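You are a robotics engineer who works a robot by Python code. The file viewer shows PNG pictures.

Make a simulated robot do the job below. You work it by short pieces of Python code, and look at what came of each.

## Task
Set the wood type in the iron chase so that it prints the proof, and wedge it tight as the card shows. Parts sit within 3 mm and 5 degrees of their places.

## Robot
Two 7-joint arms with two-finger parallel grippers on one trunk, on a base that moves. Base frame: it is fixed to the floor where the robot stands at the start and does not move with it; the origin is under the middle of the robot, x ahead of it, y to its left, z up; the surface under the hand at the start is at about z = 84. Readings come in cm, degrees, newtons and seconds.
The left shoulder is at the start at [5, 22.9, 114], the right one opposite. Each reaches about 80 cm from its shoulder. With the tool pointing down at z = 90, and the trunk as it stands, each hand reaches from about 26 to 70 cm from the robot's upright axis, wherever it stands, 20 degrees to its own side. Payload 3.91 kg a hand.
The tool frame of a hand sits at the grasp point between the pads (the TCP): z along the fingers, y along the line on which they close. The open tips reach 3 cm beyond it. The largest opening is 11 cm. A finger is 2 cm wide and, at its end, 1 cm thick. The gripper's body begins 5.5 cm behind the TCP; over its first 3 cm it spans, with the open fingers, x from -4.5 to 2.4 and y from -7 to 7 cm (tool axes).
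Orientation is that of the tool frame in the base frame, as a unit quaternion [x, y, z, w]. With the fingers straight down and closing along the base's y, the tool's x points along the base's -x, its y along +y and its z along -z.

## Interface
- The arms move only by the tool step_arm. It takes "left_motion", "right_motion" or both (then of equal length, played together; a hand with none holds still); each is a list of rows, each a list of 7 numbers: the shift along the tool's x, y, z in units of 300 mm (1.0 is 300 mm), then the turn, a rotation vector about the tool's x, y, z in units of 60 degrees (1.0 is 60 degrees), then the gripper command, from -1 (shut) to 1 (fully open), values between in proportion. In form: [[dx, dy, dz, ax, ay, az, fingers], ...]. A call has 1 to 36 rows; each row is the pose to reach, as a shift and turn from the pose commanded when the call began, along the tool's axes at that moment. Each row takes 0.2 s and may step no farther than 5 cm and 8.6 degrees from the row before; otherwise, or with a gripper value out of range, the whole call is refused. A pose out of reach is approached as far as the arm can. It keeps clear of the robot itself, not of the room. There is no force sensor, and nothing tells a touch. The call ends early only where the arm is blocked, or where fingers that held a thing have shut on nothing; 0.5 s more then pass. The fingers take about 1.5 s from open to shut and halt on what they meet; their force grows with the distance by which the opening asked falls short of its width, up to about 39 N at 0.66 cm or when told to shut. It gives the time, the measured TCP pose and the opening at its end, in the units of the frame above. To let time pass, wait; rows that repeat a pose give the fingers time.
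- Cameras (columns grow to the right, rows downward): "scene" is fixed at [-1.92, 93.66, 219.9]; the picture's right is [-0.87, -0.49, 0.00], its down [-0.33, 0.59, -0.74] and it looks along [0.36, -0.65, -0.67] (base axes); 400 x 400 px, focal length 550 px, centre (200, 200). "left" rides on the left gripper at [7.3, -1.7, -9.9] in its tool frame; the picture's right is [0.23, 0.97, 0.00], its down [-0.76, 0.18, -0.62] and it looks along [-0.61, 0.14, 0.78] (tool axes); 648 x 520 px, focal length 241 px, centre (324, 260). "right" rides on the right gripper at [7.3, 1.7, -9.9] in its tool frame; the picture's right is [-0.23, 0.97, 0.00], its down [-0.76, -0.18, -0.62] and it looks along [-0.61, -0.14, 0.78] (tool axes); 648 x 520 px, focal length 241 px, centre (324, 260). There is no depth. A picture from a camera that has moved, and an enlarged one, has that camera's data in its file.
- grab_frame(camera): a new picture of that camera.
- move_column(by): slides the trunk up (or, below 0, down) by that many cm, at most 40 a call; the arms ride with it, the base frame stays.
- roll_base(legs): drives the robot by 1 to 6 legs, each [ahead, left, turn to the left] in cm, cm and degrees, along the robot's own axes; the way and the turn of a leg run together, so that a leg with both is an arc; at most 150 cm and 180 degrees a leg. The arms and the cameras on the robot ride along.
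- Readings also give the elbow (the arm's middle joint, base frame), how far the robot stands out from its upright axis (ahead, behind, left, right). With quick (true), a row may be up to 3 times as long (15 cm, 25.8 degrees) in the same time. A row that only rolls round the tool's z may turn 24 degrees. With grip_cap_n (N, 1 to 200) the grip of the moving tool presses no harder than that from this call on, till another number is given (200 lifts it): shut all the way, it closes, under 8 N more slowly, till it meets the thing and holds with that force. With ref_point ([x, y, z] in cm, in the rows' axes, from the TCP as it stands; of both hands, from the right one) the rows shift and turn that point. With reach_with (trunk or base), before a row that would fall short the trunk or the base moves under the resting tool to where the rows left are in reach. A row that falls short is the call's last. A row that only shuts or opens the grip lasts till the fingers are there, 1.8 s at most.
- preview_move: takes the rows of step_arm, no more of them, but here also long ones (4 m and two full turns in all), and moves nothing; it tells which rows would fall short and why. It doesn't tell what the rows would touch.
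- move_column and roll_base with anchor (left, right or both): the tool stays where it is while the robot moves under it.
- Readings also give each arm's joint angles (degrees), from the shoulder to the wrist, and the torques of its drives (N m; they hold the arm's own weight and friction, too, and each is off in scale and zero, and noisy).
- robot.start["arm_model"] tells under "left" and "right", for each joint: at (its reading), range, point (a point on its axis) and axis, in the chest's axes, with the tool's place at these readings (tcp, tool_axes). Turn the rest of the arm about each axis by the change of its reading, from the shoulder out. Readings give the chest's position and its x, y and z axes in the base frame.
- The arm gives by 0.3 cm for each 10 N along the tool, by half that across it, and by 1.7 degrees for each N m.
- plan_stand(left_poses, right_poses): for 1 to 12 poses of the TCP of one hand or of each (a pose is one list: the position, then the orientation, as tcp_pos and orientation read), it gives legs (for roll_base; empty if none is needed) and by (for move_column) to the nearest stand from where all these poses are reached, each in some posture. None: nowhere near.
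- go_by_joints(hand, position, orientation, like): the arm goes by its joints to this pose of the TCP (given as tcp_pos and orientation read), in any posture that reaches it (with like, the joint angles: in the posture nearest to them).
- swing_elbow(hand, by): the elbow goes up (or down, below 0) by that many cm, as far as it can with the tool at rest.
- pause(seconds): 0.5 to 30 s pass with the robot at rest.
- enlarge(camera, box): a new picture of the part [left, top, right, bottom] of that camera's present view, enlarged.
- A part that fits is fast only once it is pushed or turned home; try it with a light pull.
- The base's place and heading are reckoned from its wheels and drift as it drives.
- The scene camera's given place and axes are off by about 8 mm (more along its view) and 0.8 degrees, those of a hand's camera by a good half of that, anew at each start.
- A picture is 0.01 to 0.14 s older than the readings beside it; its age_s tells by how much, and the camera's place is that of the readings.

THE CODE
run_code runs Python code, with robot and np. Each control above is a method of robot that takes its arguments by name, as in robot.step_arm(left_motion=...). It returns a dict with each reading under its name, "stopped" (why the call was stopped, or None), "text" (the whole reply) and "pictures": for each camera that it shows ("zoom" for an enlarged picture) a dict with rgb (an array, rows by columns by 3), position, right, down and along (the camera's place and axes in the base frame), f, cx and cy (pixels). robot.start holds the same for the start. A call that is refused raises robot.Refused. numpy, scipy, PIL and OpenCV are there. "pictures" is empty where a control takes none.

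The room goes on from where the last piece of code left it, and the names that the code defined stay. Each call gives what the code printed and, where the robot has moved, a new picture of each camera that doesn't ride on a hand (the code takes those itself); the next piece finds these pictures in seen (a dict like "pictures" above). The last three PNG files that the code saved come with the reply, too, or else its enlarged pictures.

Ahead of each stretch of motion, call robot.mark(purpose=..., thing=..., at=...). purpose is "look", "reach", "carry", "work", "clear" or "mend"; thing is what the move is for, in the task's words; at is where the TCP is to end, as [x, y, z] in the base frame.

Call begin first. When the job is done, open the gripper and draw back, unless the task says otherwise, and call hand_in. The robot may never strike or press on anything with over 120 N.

Request:
begin()

```text
The code runs in /workdir/runs/start0.
time_s: 0.0
left_tcp_pos: [47.63, 0.04, 117.15]
left_orientation: [-0.001, 1.0, 0.001, -0.001]
left_width: 10.99
left_joint angles: [116.3, 7.2, -88.1, 66.5, -67.5, 104.6, -117.2]
left_joint torques: [20.11, 1.35, 3.73, -2.52, -0.03, -0.07, 0.02]
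left_elbow: [32.77, 24.73, 127.69]
right_tcp_pos: [35.35, -32.6, 109.66]
right_orientation: [0.0, 1.0, 0.0, 0.0]
right_width: 11.0
right_joint angles: [-10.4, 122.5, 23.3, 117.6, -56.9, 84.1, -144.5]
right_joint torques: [5.5, 8.0, 4.82, -2.91, 0.04, 0.05, -0.03]
right_elbow: [9.93, -48.55, 130.67]
trunk travel left (down, up): [-36.0, 14.3]
robot x, y, heading: [0.04, -0.12, 0.1]
stands out: [52.2, 29.5, 31.0, 56.1]
chest position: [-0.03, -0.04, 113.95]
chest axes: [[1.0, 0.0, 0.0], [0.0, 1.0, 0.0], [0.0, 0.0, 1.0]]
at 0 s; pictures: scene
```

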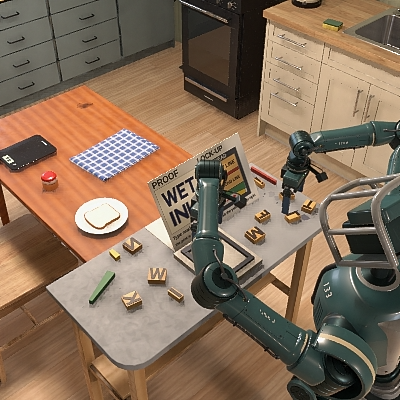

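```python
from PIL import Image
def save(p,name,s=1):
    im=Image.fromarray(np.asarray(p['rgb']).astype(np.uint8))
    if s!=1: im=im.resize((int(im.width*s),int(im.height*s)),Image.LANCZOS)
    im.save(name)
print(robot.start.keys())
print(robot.start['arm_model'])
L0=robot.grab_frame(camera='left')['pictures']['left']; save(L0,'l.png',2)
R0=robot.grab_frame(camera='right')['pictures']['right']; save(R0,'r.png',2)
z=robot.enlarge(camera='scene',box=[70,120,330,340])['pictures']['zoom']; save(z,'z.png')
print({k:v for k,v in z.items() if k!='rgb'},z['rgb'].shape)
print({k:v for k,v in L0.items() if k!='rgb'})
```

```text
dict_keys(['stopped', 'text', 'time_s', 'left_tcp_pos', 'left_orientation', 'left_width', 'left_joint angles', 'left_joint torques', 'left_elbow', 'right_tcp_pos', 'right_orientation', 'right_width', 'right_joint angles', 'right_joint torques', 'right_elbow', 'trunk travel left (down, up)', 'robot x, y, heading', 'stands out', 'chest position', 'chest axes', 'pictures', 'arm_model'])
{'left': {'at': [116.31, 7.21, -88.14, 66.54, -67.54, 104.61, -117.24], 'range': [[-66.0, 170.0], [-23.0, 147.0], [-147.0, 147.0], [2.0, 144.0], [-164.0, 164.0], [-115.0, 115.0], [-172.0, 172.0]], 'point': [[5.0, 16.46, 0.0], [5.0, 22.9, 0.0], [13.27, 24.07, 4.09], [32.76, 24.81, 13.8], [38.58, 17.57, 16.97], [47.64, 0.04, 22.13], [47.64, 0.03, 16.63]], 'axis': [[0.0, -1.0, 0.0], [-0.4433, 0.0, 0.8964], [-0.8893, -0.1255, -0.4398], [0.4467, -0.0323, -0.8941], [-0.4439, 0.8597, -0.2528], [0.8885, 0.4589, 0.0001], [-0.0004, 0.0005, 1.0]], 'slides': [False, False, False, False, False, False, False], 'tcp': [47.64, 0.03, 3.13], 'tool_axes': [[-1.0, -0.0014, -0.0004], [-0.0014, 1.0, -0.0005], [0.0004, -0.0005, -1.0]]}, 'right': {'at': [-10.45, 122.45, 23.27, 117.58, -56.94, 84.14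, -144.47], 'range': [[-66.0, 170.0], [-23.0, 147.0], [-147.0, 147.0], [2.0, 144.0], [-164.0, 164.0], [-115.0, 115.0], [-172.0, 172.0]], 'point': [[5.0, -16.46, 0.0], [5.0, -22.9, 0.0], [5.9, -30.75, 4.91], [9.94, -48.64, 16.68], [18.78, -44.38, 16.79], [35.29, -32.58, 14.73], [35.29, -32.57, 9.23]], 'axis': [[0.0, -1.0, 0.0], [-0.9834, 0.0, 0.1813], [0.0973, -0.8438, 0.5277], [-0.248, 0.4929, 0.834], [0.8093, 0.5786, -0.1013], [-0.5815, 0.8135, 0.0004], [0.0004, 0.0007, -1.0]], 'slides': [False, False, False, False, False, False, False], 'tcp': [35.3, -32.56, -4.27], 'tool_axes': [[-1.0, -0.0004, -0.0004], [-0.0004, 1.0, 0.0007], [0.0004, 0.0007, -1.0]]}}
{'position': array([ -1.92,  93.66, 219.9 ]), 'right': array([-0.8739, -0.486 ,  0.    ]), 'down': array([-0.3274,  0.5887, -0.7391]), 'along': array([ 0.3592, -0.6459, -0.6736]), 'f': 845.4, 'cx': 200.0, 'cy': 153.8, 'age_s': 0.046} (400, 400, 3)
{'position': array([ 40.26,  -1.79, 127.02]), 'right': array([-0.2282,  0.9736, -0.0014]), 'down': array([0.7604, 0.1792, 0.6242]), 'along': array([ 0.608 ,  0.1414, -0.7813]), 'f': 241.4, 'cx': 324.0, 'cy': 260.0, 'age_s': 0.045}
at 0 s; pictures: l.png, r.png, z.png
```

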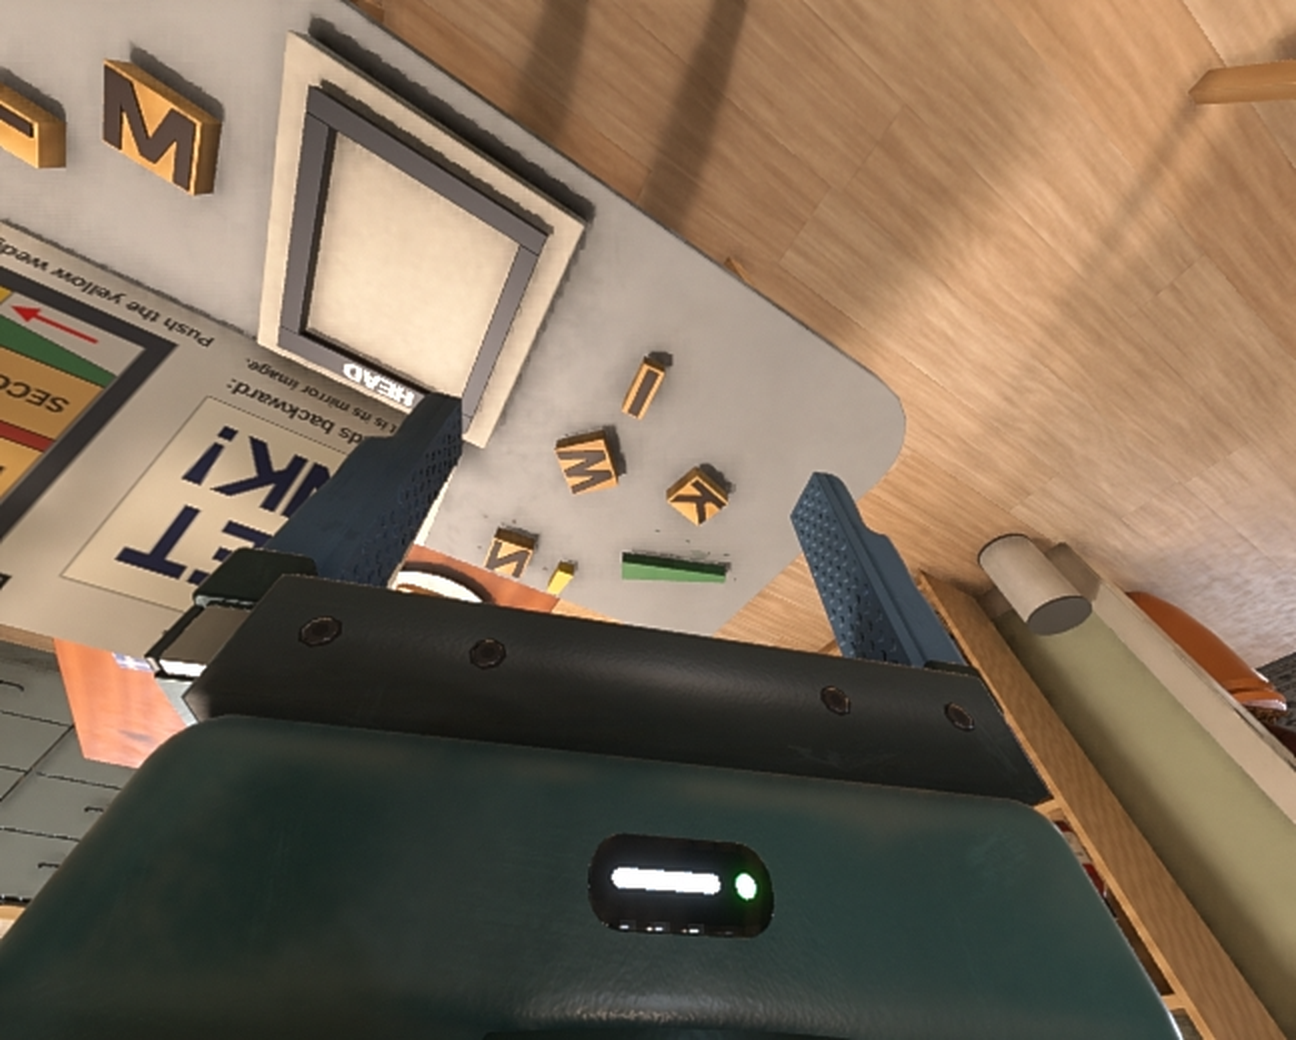

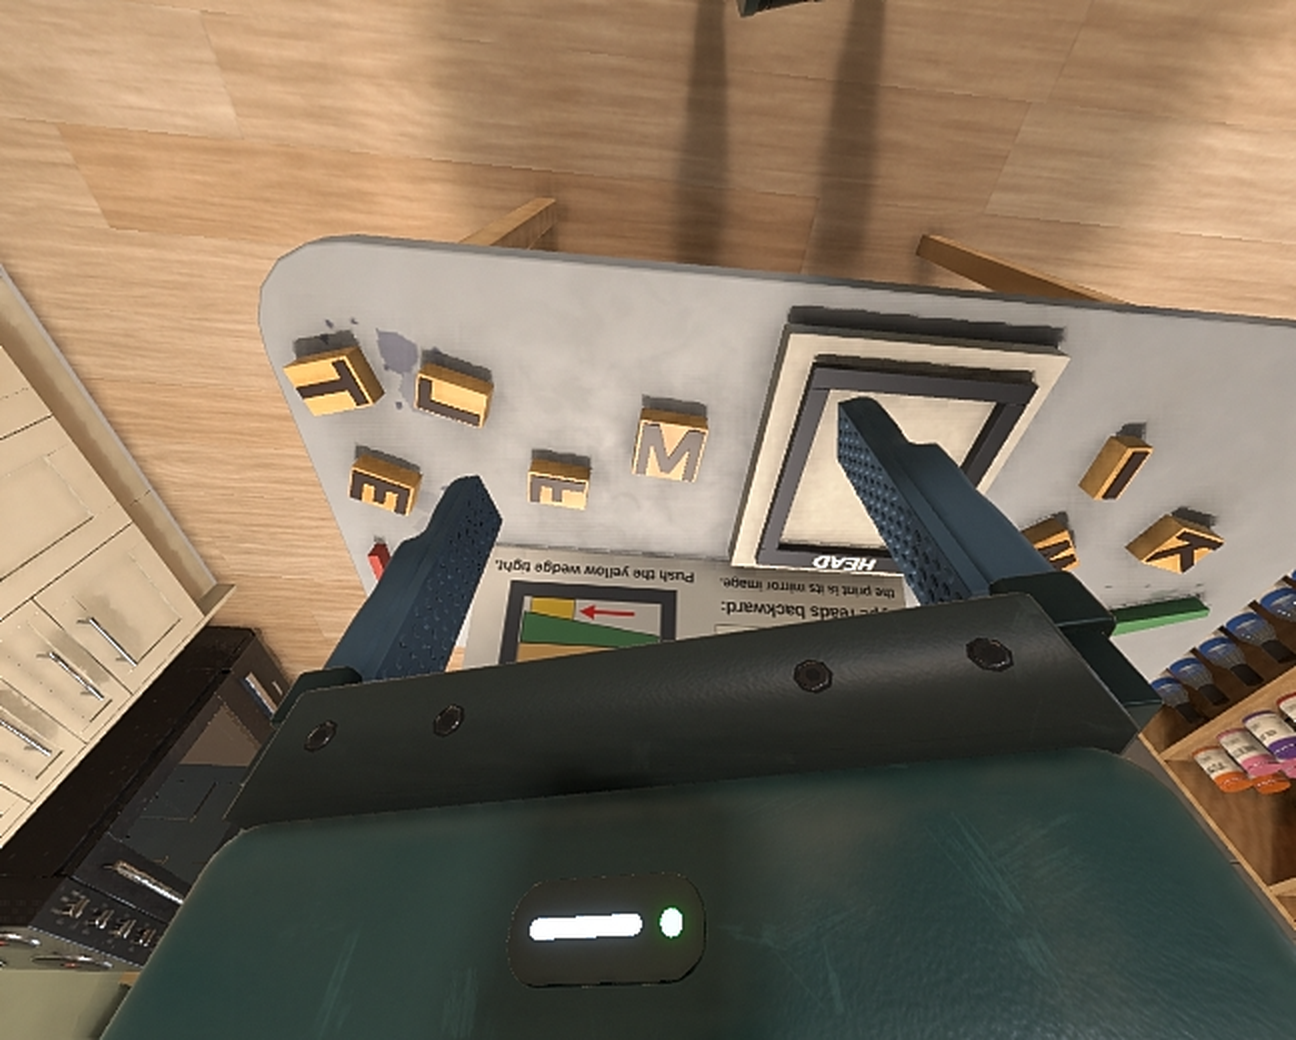

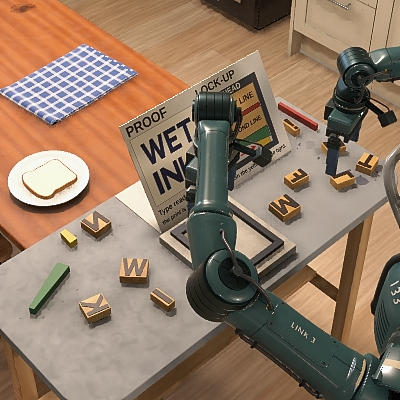

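```python
def zoom(cam,box):
    return robot.enlarge(camera=cam,box=[float(b) for b in box])['pictures']['zoom']
def mosaic(ps,name,cols=2,s=1,rot=False):
    ims=[Image.fromarray(p['rgb'].astype(np.uint8)) for p in ps]
    if rot: ims=[i.rotate(180) for i in ims]
    ims=[i.resize((int(i.width*s),int(i.height*s)),Image.LANCZOS) for i in ims]
    w=max(i.width for i in ims);h=max(i.height for i in ims)
    rows=(len(ims)+cols-1)//cols
    M=Image.new('RGB',(w*cols,h*rows))
    for k,i in enumerate(ims): M.paste(i,((k%cols)*w,(k//cols)*h))
    M.save(name)
SZ=[zoom('scene',b) for b in ([140,160,207,227],[190,135,257,202],[85,235,152,302],[120,250,187,317],[240,160,307,227],[240,185,307,252])]
mosaic(SZ,'a.png',3,1.5)
LZ=[zoom('left',b) for b in ([0,100,162,230],[0,180,200,340],[100,0,324,230],[230,160,392,310])]
mosaic(LZ,'b.png',2,1.2,True)
RZ=[zoom('right',b) for b in ([230,240,400,350],[130,150,260,300],[250,180,370,280],[340,130,560,320])]
mosaic(RZ,'c.png',2,1.2,True)
for p in LZ: print(p['rgb'].shape,p['f'],p['cx'],p['cy'])
```

```text
(520, 648, 3) 965.5 1296.0 640.0
(520, 648, 3) 782.0 1049.8 260.0
(520, 648, 3) 545.7 577.2 587.8
(520, 648, 3) 836.7 369.1 346.7
at 0 s; pictures: a.png, b.png, c.png
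```

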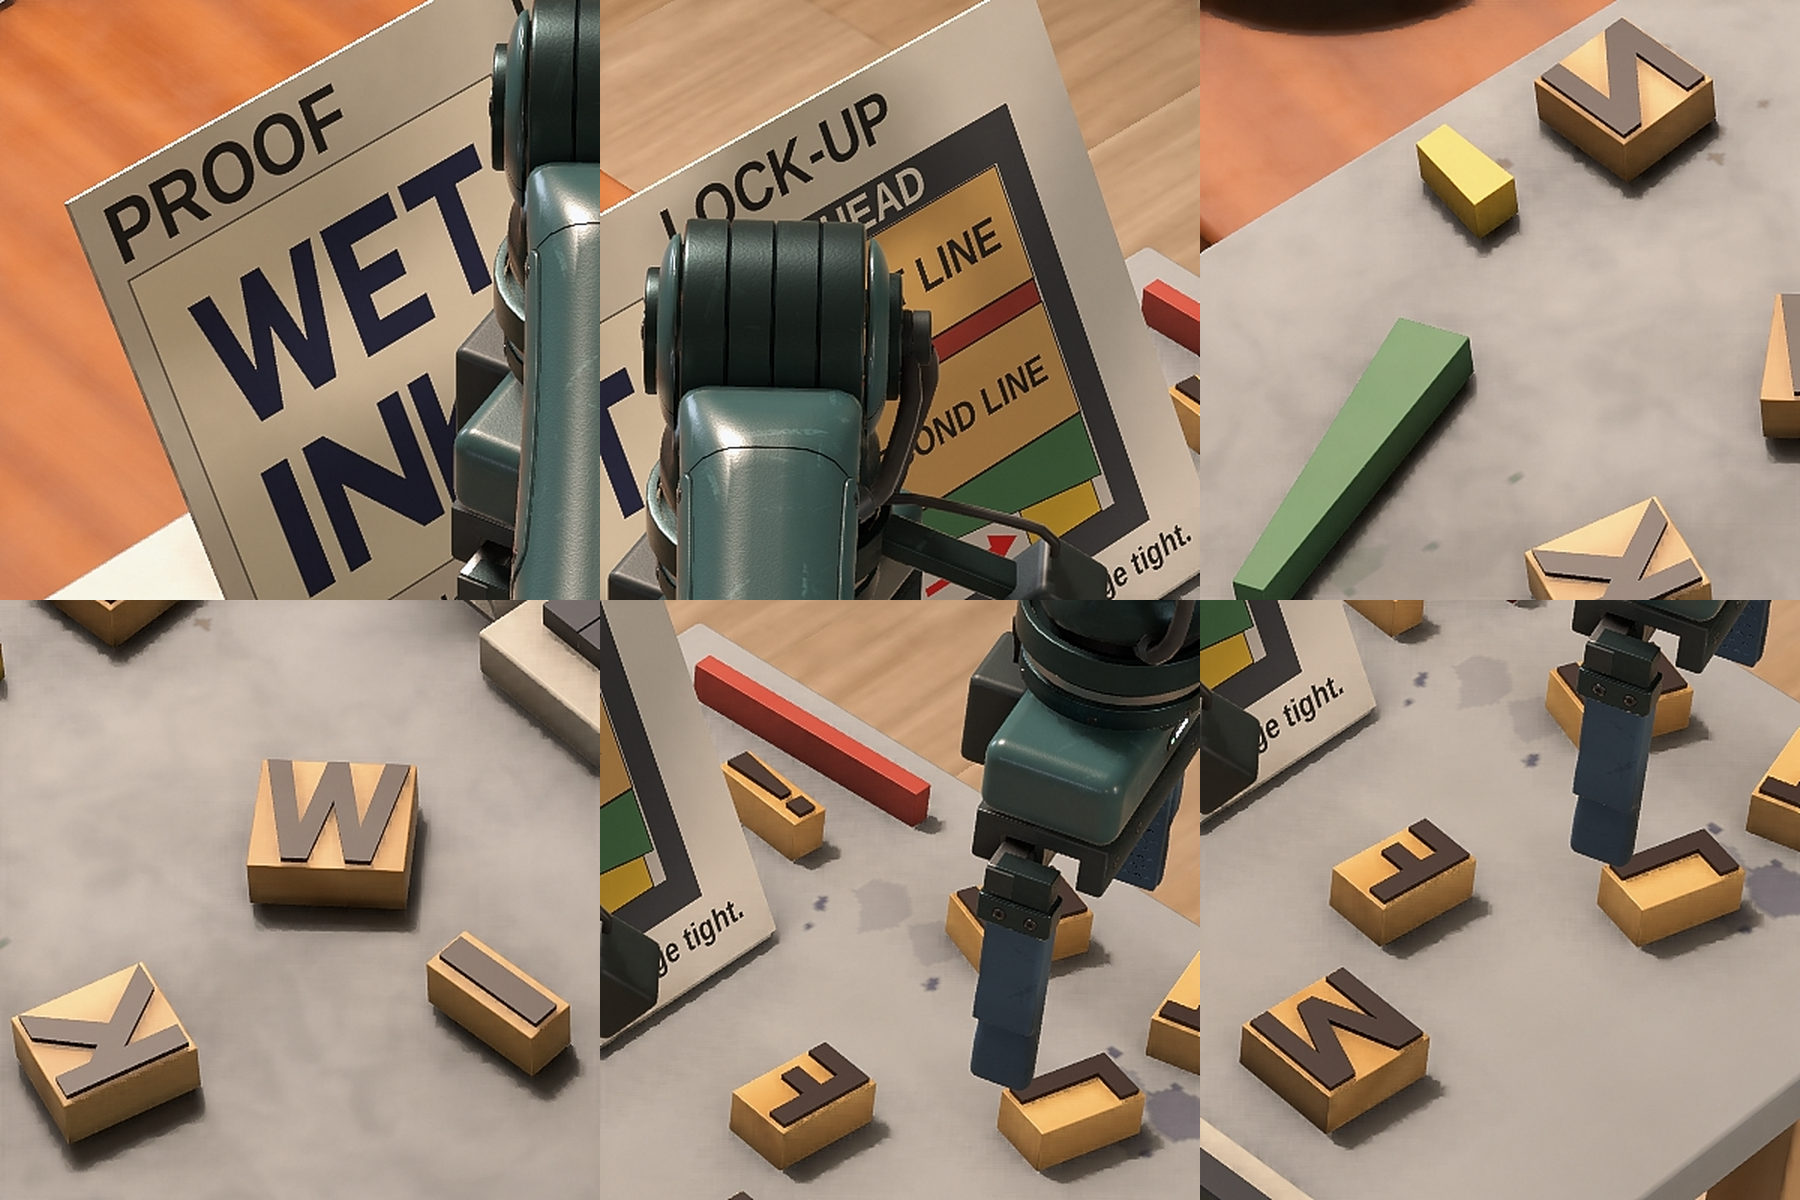

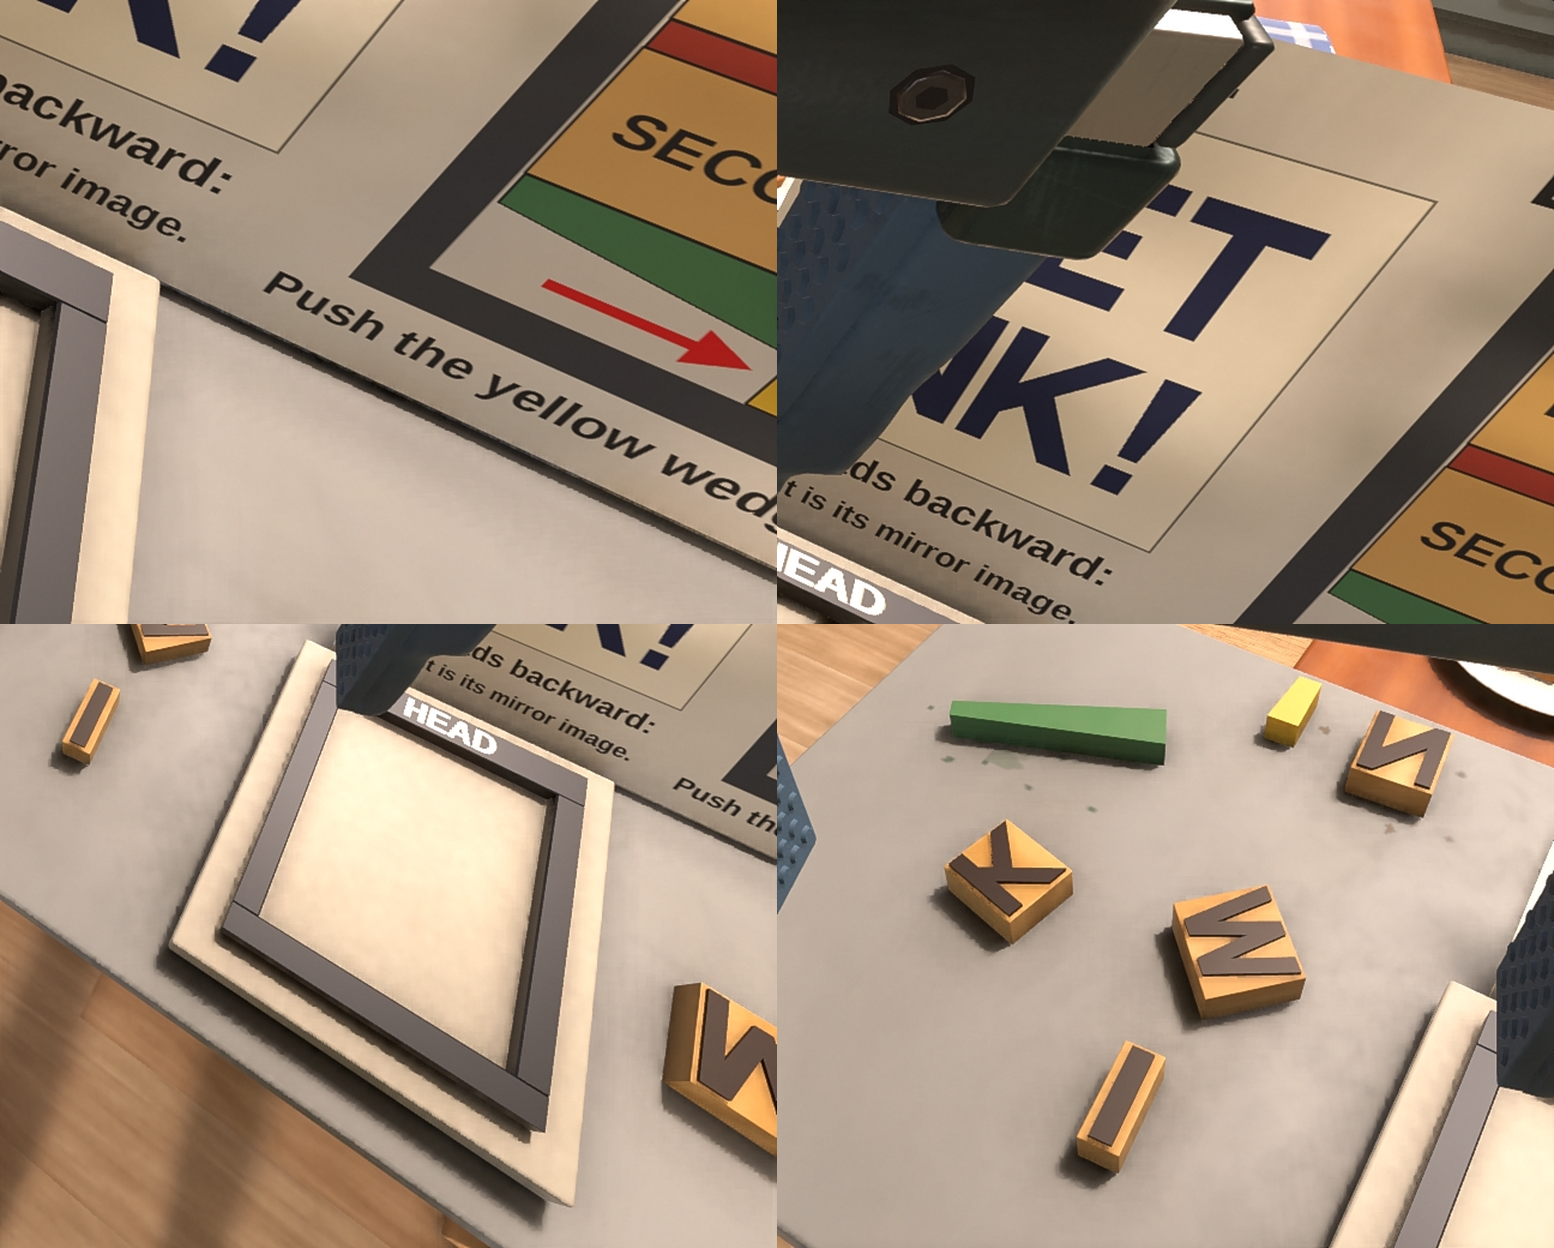

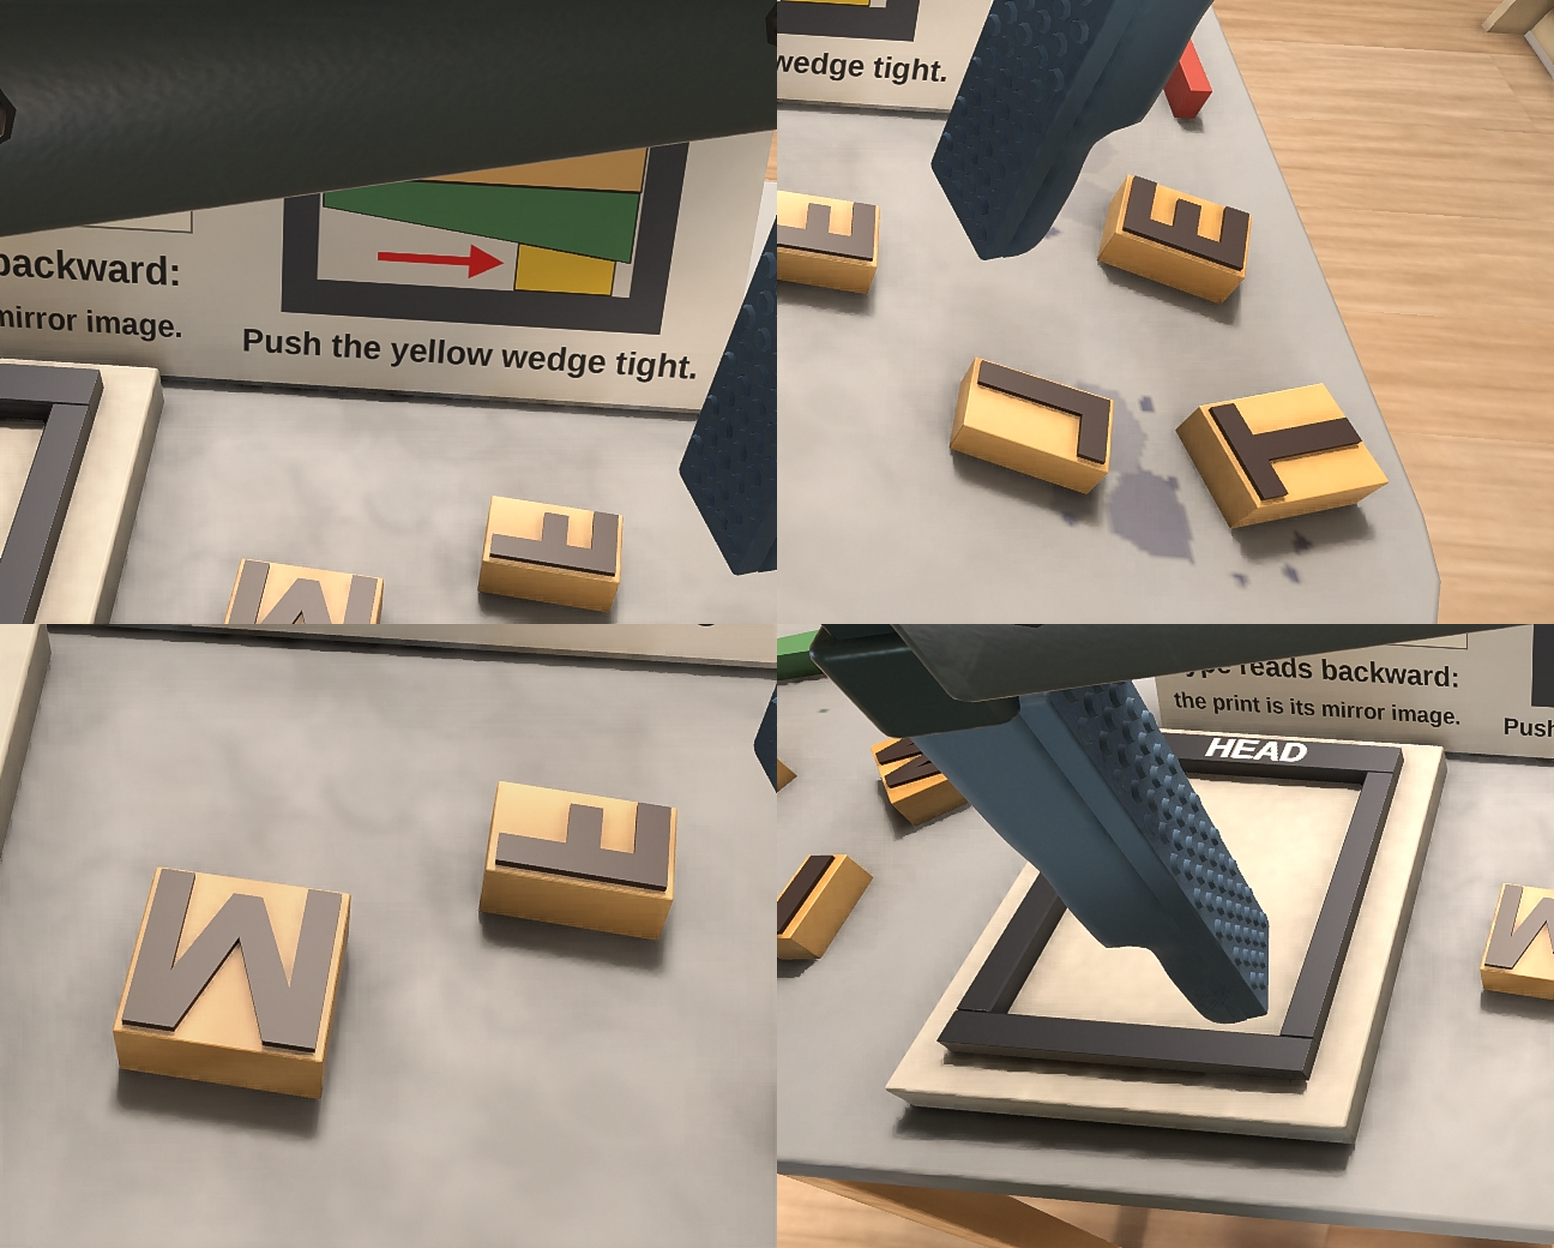

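```python
import cv2
from scipy.spatial.transform import Rotation as Rot
def proj(p,X):
    X=np.asarray(X,float)-p['position']
    zc=X@p['along']
    return np.stack([p['cx']+p['f']*(X@p['right'])/zc,p['cy']+p['f']*(X@p['down'])/zc],-1)
def ray(p,uv):
    uv=np.asarray(uv,float)
    d=np.asarray(p['along'])+((uv[...,0:1]-p['cx'])/p['f'])*p['right']+((uv[...,1:2]-p['cy'])/p['f'])*p['down']
    return d/np.linalg.norm(d,axis=-1,keepdims=True)
def onz(p,uv,z):
    d=ray(p,uv); t=(z-p['position'][2])/d[...,2:3]
    return p['position']+t*d
def hires(cam,box,k=3):
    # stitched high-res picture, k times the native scale
    W,H=(400,400) if cam=='scene' else (648,520)
    base=robot.grab_frame(camera=cam)['pictures'][cam]
    w,h=W/k,H/k
    x0,y0,x1,y1=box
    nx=int(np.ceil((x1-x0)/(w-2)));ny=int(np.ceil((y1-y0)/(h-2)))
    out=np.zeros((int((y1-y0)*k),int((x1-x0)*k),3),np.uint8)
    F=base['f']*k;CX=(base['cx']-x0)*k;CY=(base['cy']-y0)*k
    for j in range(ny):
        for i in range(nx):
            l=min(x0+i*(w-2),W-w);t=min(y0+j*(h-2),H-h)
            z=zoom(cam,[l,t,l+w,t+h])
            s=F/z['f']
            M=np.array([[s,0,CX-0.5-s*(z['cx']-0.5)],[0,s,CY-0.5-s*(z['cy']-0.5)]])
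            wv=cv2.warpAffine(z['rgb'].astype(np.uint8),M,(out.shape[1],out.shape[0]),flags=cv2.INTER_LINEAR,borderMode=cv2.BORDER_REPLICATE)
            m=cv2.warpAffine(np.ones(z['rgb'].shape[:2],np.uint8),M,(out.shape[1],out.shape[0]),flags=cv2.INTER_NEAREST)
            out[m>0]=wv[m>0]
    q={kk:base[kk] for kk in ('position','right','down','along')}
    q.update(rgb=out,f=F,cx=CX,cy=CY,cam=cam)
    return q
S0=hires('scene',[70,130,335,330],6)
L0h=hires('left',[0,0,400,340],4)
R0h=hires('right',[120,130,630,350],4)
save(S0,'a.png');save(L0h,'b.png');save(R0h,'c.png')
print(robot.grab_frame(camera='left').keys())
```

```text
dict_keys(['stopped', 'text', 'taken', 'pictures'])
at 0 s; pictures: a.png, b.png
```

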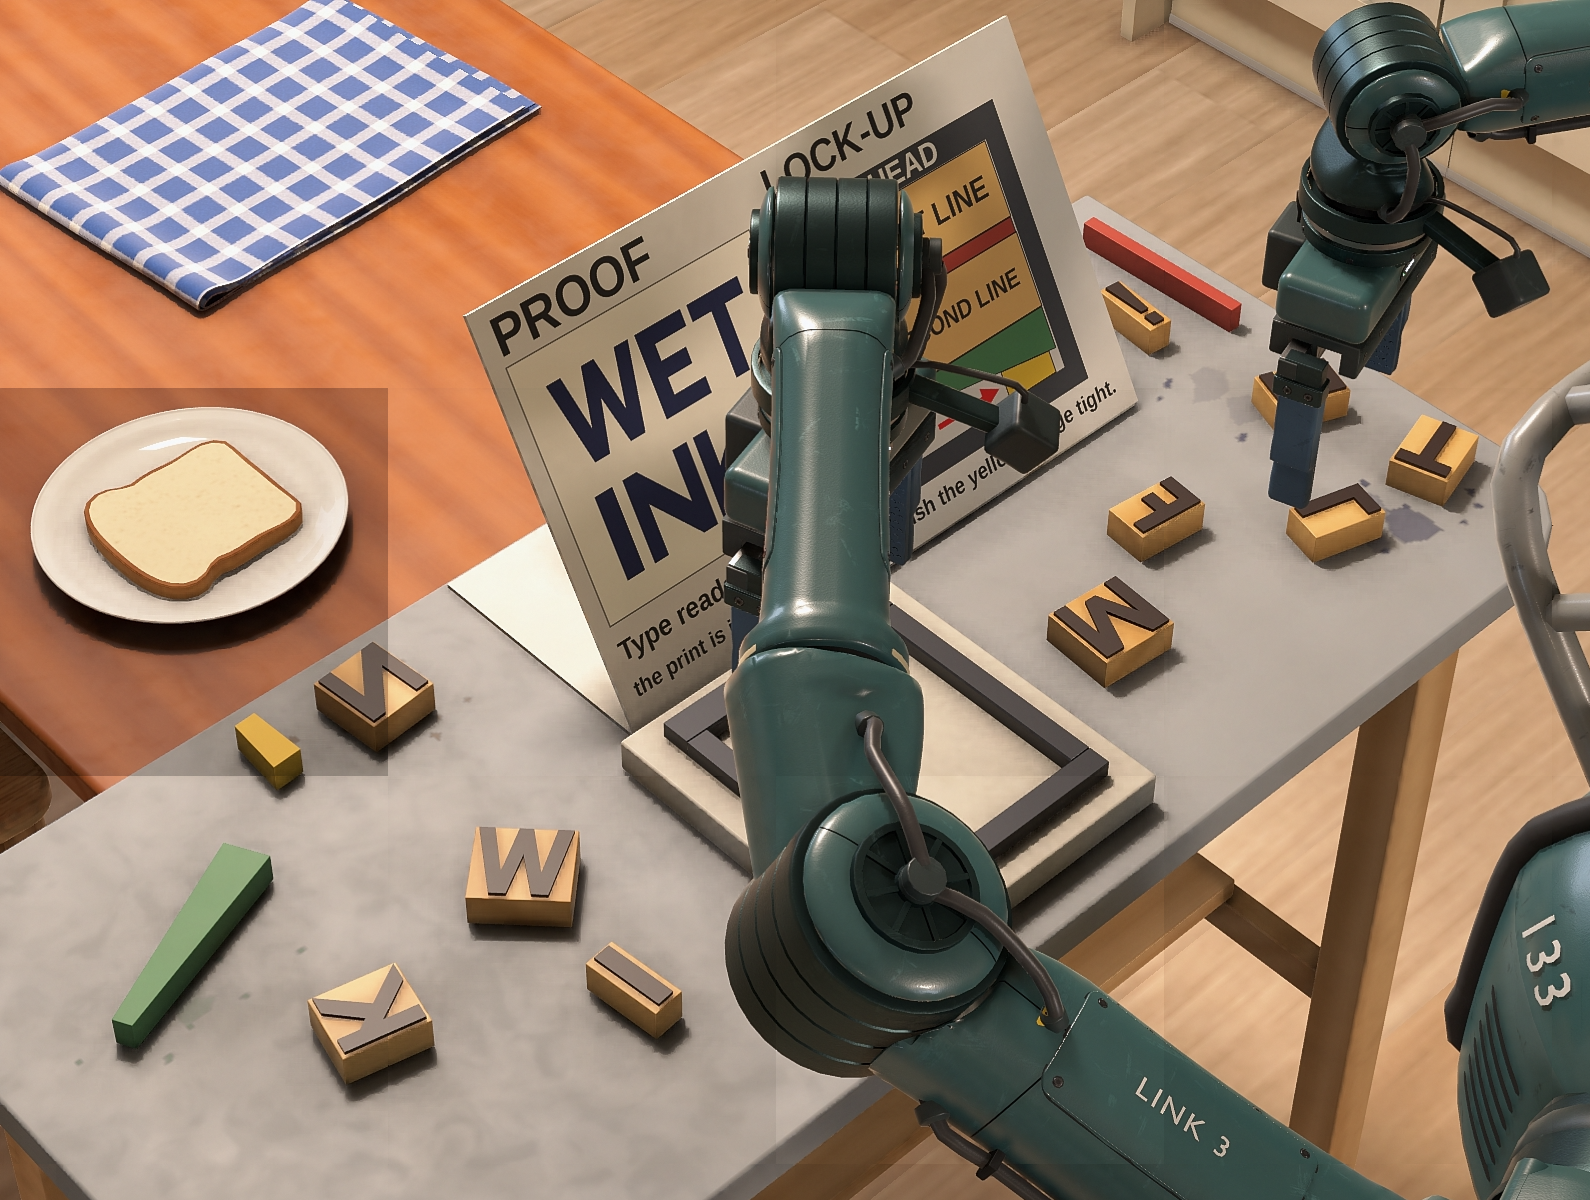

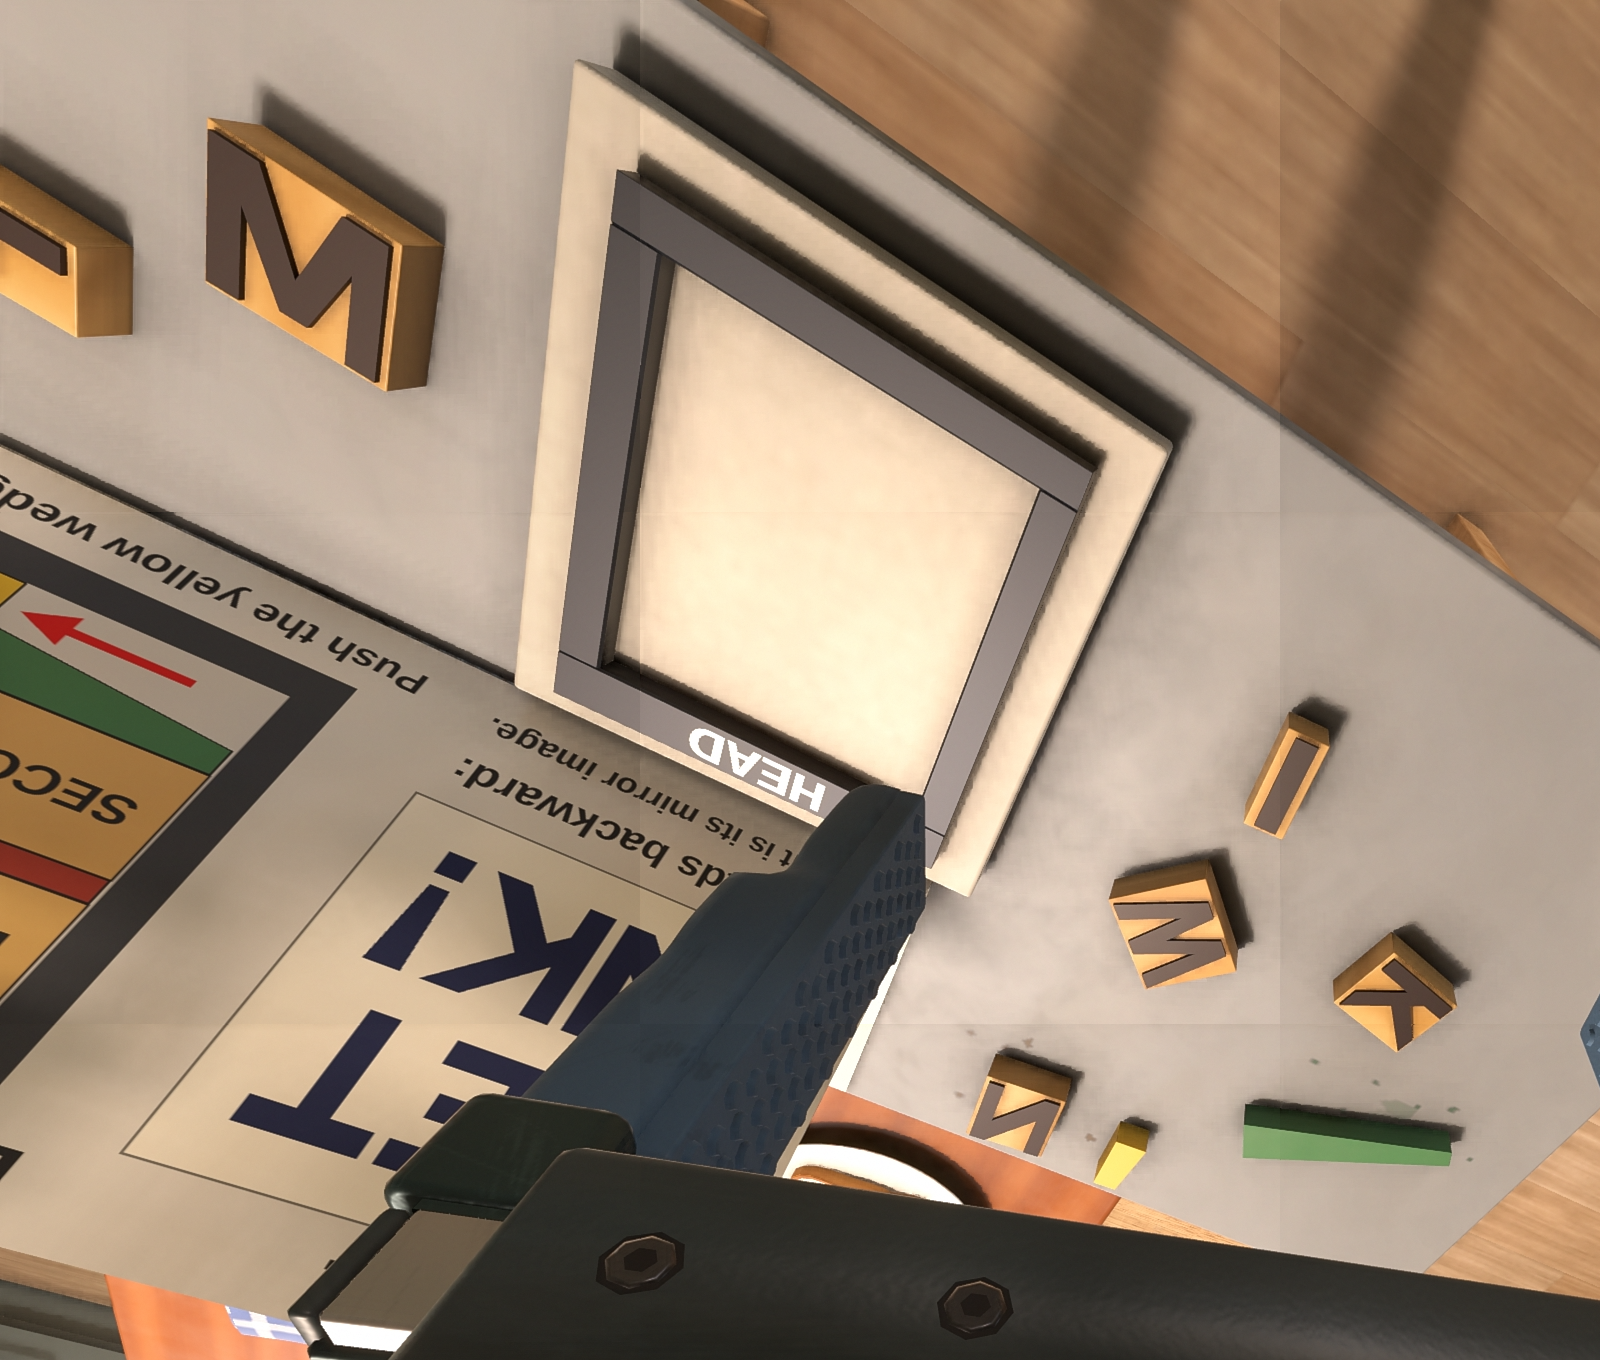

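View /workdir/runs/start0/c.png

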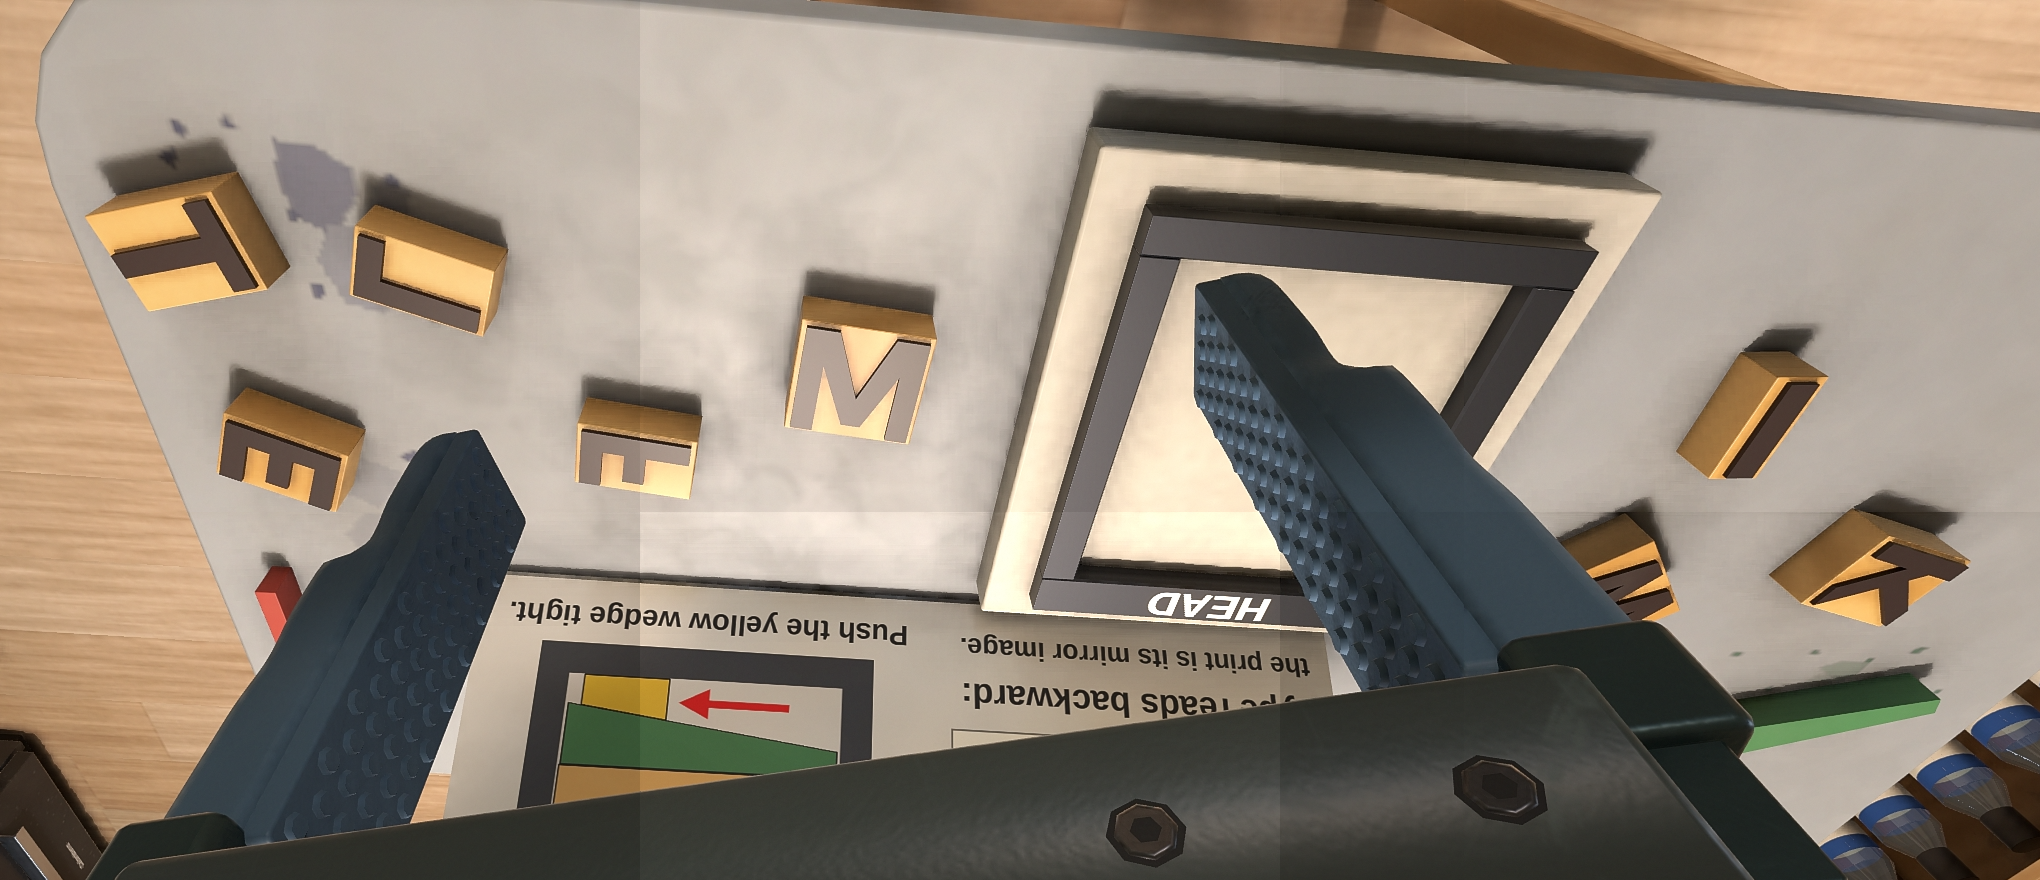

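```python
def tri(obs):
    A=np.zeros((3,3));b=np.zeros(3)
    for p,uv in obs:
        d=ray(p,uv);P=np.eye(3)-np.outer(d,d);A+=P;b+=P@p['position']
    X=np.linalg.solve(A,b)
    res=[np.linalg.norm(np.cross(X-p['position'],ray(p,uv))) for p,uv in obs]
    return X.round(2),np.round(res,2)
np.set_printoptions(suppress=True,precision=3,linewidth=160)
P={'chNR':[(S0,(1108,764)),(L0h,(617,171)),(R0h,(1146,216))],
'chNL':[(L0h,(1094,474)),(R0h,(1598,252))],
'chFR':[(L0h,(554,690)),(R0h,(1034,608))],
'chFL':[(S0,(665,724)),(L0h,(933,866))],
'stNR':[(S0,(1154,777)),(L0h,(576,62)),(R0h,(1100,146))],
'stNL':[(L0h,(1171,445)),(R0h,(1661,195))],
'stFL':[(S0,(622,744)),(L0h,(968,895))],
'stFR':[(L0h,(515,684)),(R0h,(982,610))],
'MNR':[(S0,(1173,623)),(L0h,(208,119)),(R0h,(802,322))],
'MNL':[(S0,(1107,660)),(L0h,(401,244)),(R0h,(936,338))],
'MFL':[(S0,(1047,616)),(L0h,(387,390)),(R0h,(909,443))],
'MNLb':[(S0,(1107,686)),(L0h,(443,247)),(R0h,(933,313))]}
for k,v in P.items(): print(k,*tri(v))
def ortho(p,z,xr,yr,s=15,grid=5):
    # picture up = +x, picture left = +y
    W=int((yr[1]-yr[0])*s);H=int((xr[1]-xr[0])*s)
    u,v=np.meshgrid(np.arange(W)+.5,np.arange(H)+.5)
    X=np.stack([xr[1]-v/s,yr[1]-u/s,np.full_like(u,z)],-1)
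    uv=(proj(p,X)-.5).astype(np.float32)
    o=cv2.remap(np.ascontiguousarray(p['rgb'].astype(np.uint8)),uv[...,0],uv[...,1],cv2.INTER_CUBIC)
    o[((X-p['position'])@p['along'])<=0]=0
    if grid:
        g=o.copy()
        for x in np.arange(np.ceil(xr[0]/grid)*grid,xr[1],grid):
            r=int((xr[1]-x)*s);cv2.line(g,(0,r),(W,r),(0,255,255),1);cv2.putText(o,'%g'%x,(2,r-2),0,.45,(0,0,255),1);cv2.putText(g,'%g'%x,(2,r-2),0,.45,(0,0,255),1)
        for y in np.arange(np.ceil(yr[0]/grid)*grid,yr[1],grid):
            c=int((yr[1]-y)*s);cv2.line(g,(c,0),(c,H),(0,255,255),1);cv2.putText(o,'%g'%y,(c+2,12),0,.45,(0,0,255),1);cv2.putText(g,'%g'%y,(c+2,12),0,.45,(0,0,255),1)
        o=cv2.addWeighted(o,.7,g,.3,0)
    return o
Image.fromarray(ortho(S0,86.2,(25,85),(-65,50),15)).save('a.png')
Image.fromarray(ortho(L0h,86.2,(25,85),(-65,50),15)).save('b.png')
Image.fromarray(ortho(R0h,86.2,(25,85),(-65,50),15)).save('c.png')
```

```text
chNR [ 42.68 -22.48  84.53] [2.03 1.44 1.25]
chNL [47.52 -7.57 87.5 ] [0.02 0.02]
chFR [ 60.19 -28.16  87.51] [0. 0.]
chFL [ 66.5  -14.11  82.1 ] [1.53 1.53]
stNR [ 40.33 -23.79  83.31] [1.93 1.51 1.17]
stNL [46.29 -5.17 86.43] [0.16 0.16]
stFL [ 68.46 -12.55  81.01] [1.61 1.61]
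stFR [ 60.89 -30.46  86.36] [0.02 0.02]
MNR [ 44.41 -35.5   83.53] [2.3  1.49 1.25]
MNL [ 46.32 -30.45  83.81] [2.12 1.4  1.14]
MFL [ 50.91 -32.18  83.95] [2.36 1.43 1.22]
MNLb [ 46.29 -30.44  81.68] [2.17 1.47 1.15]
at 0 s; pictures: a.png, b.png, c.png
```

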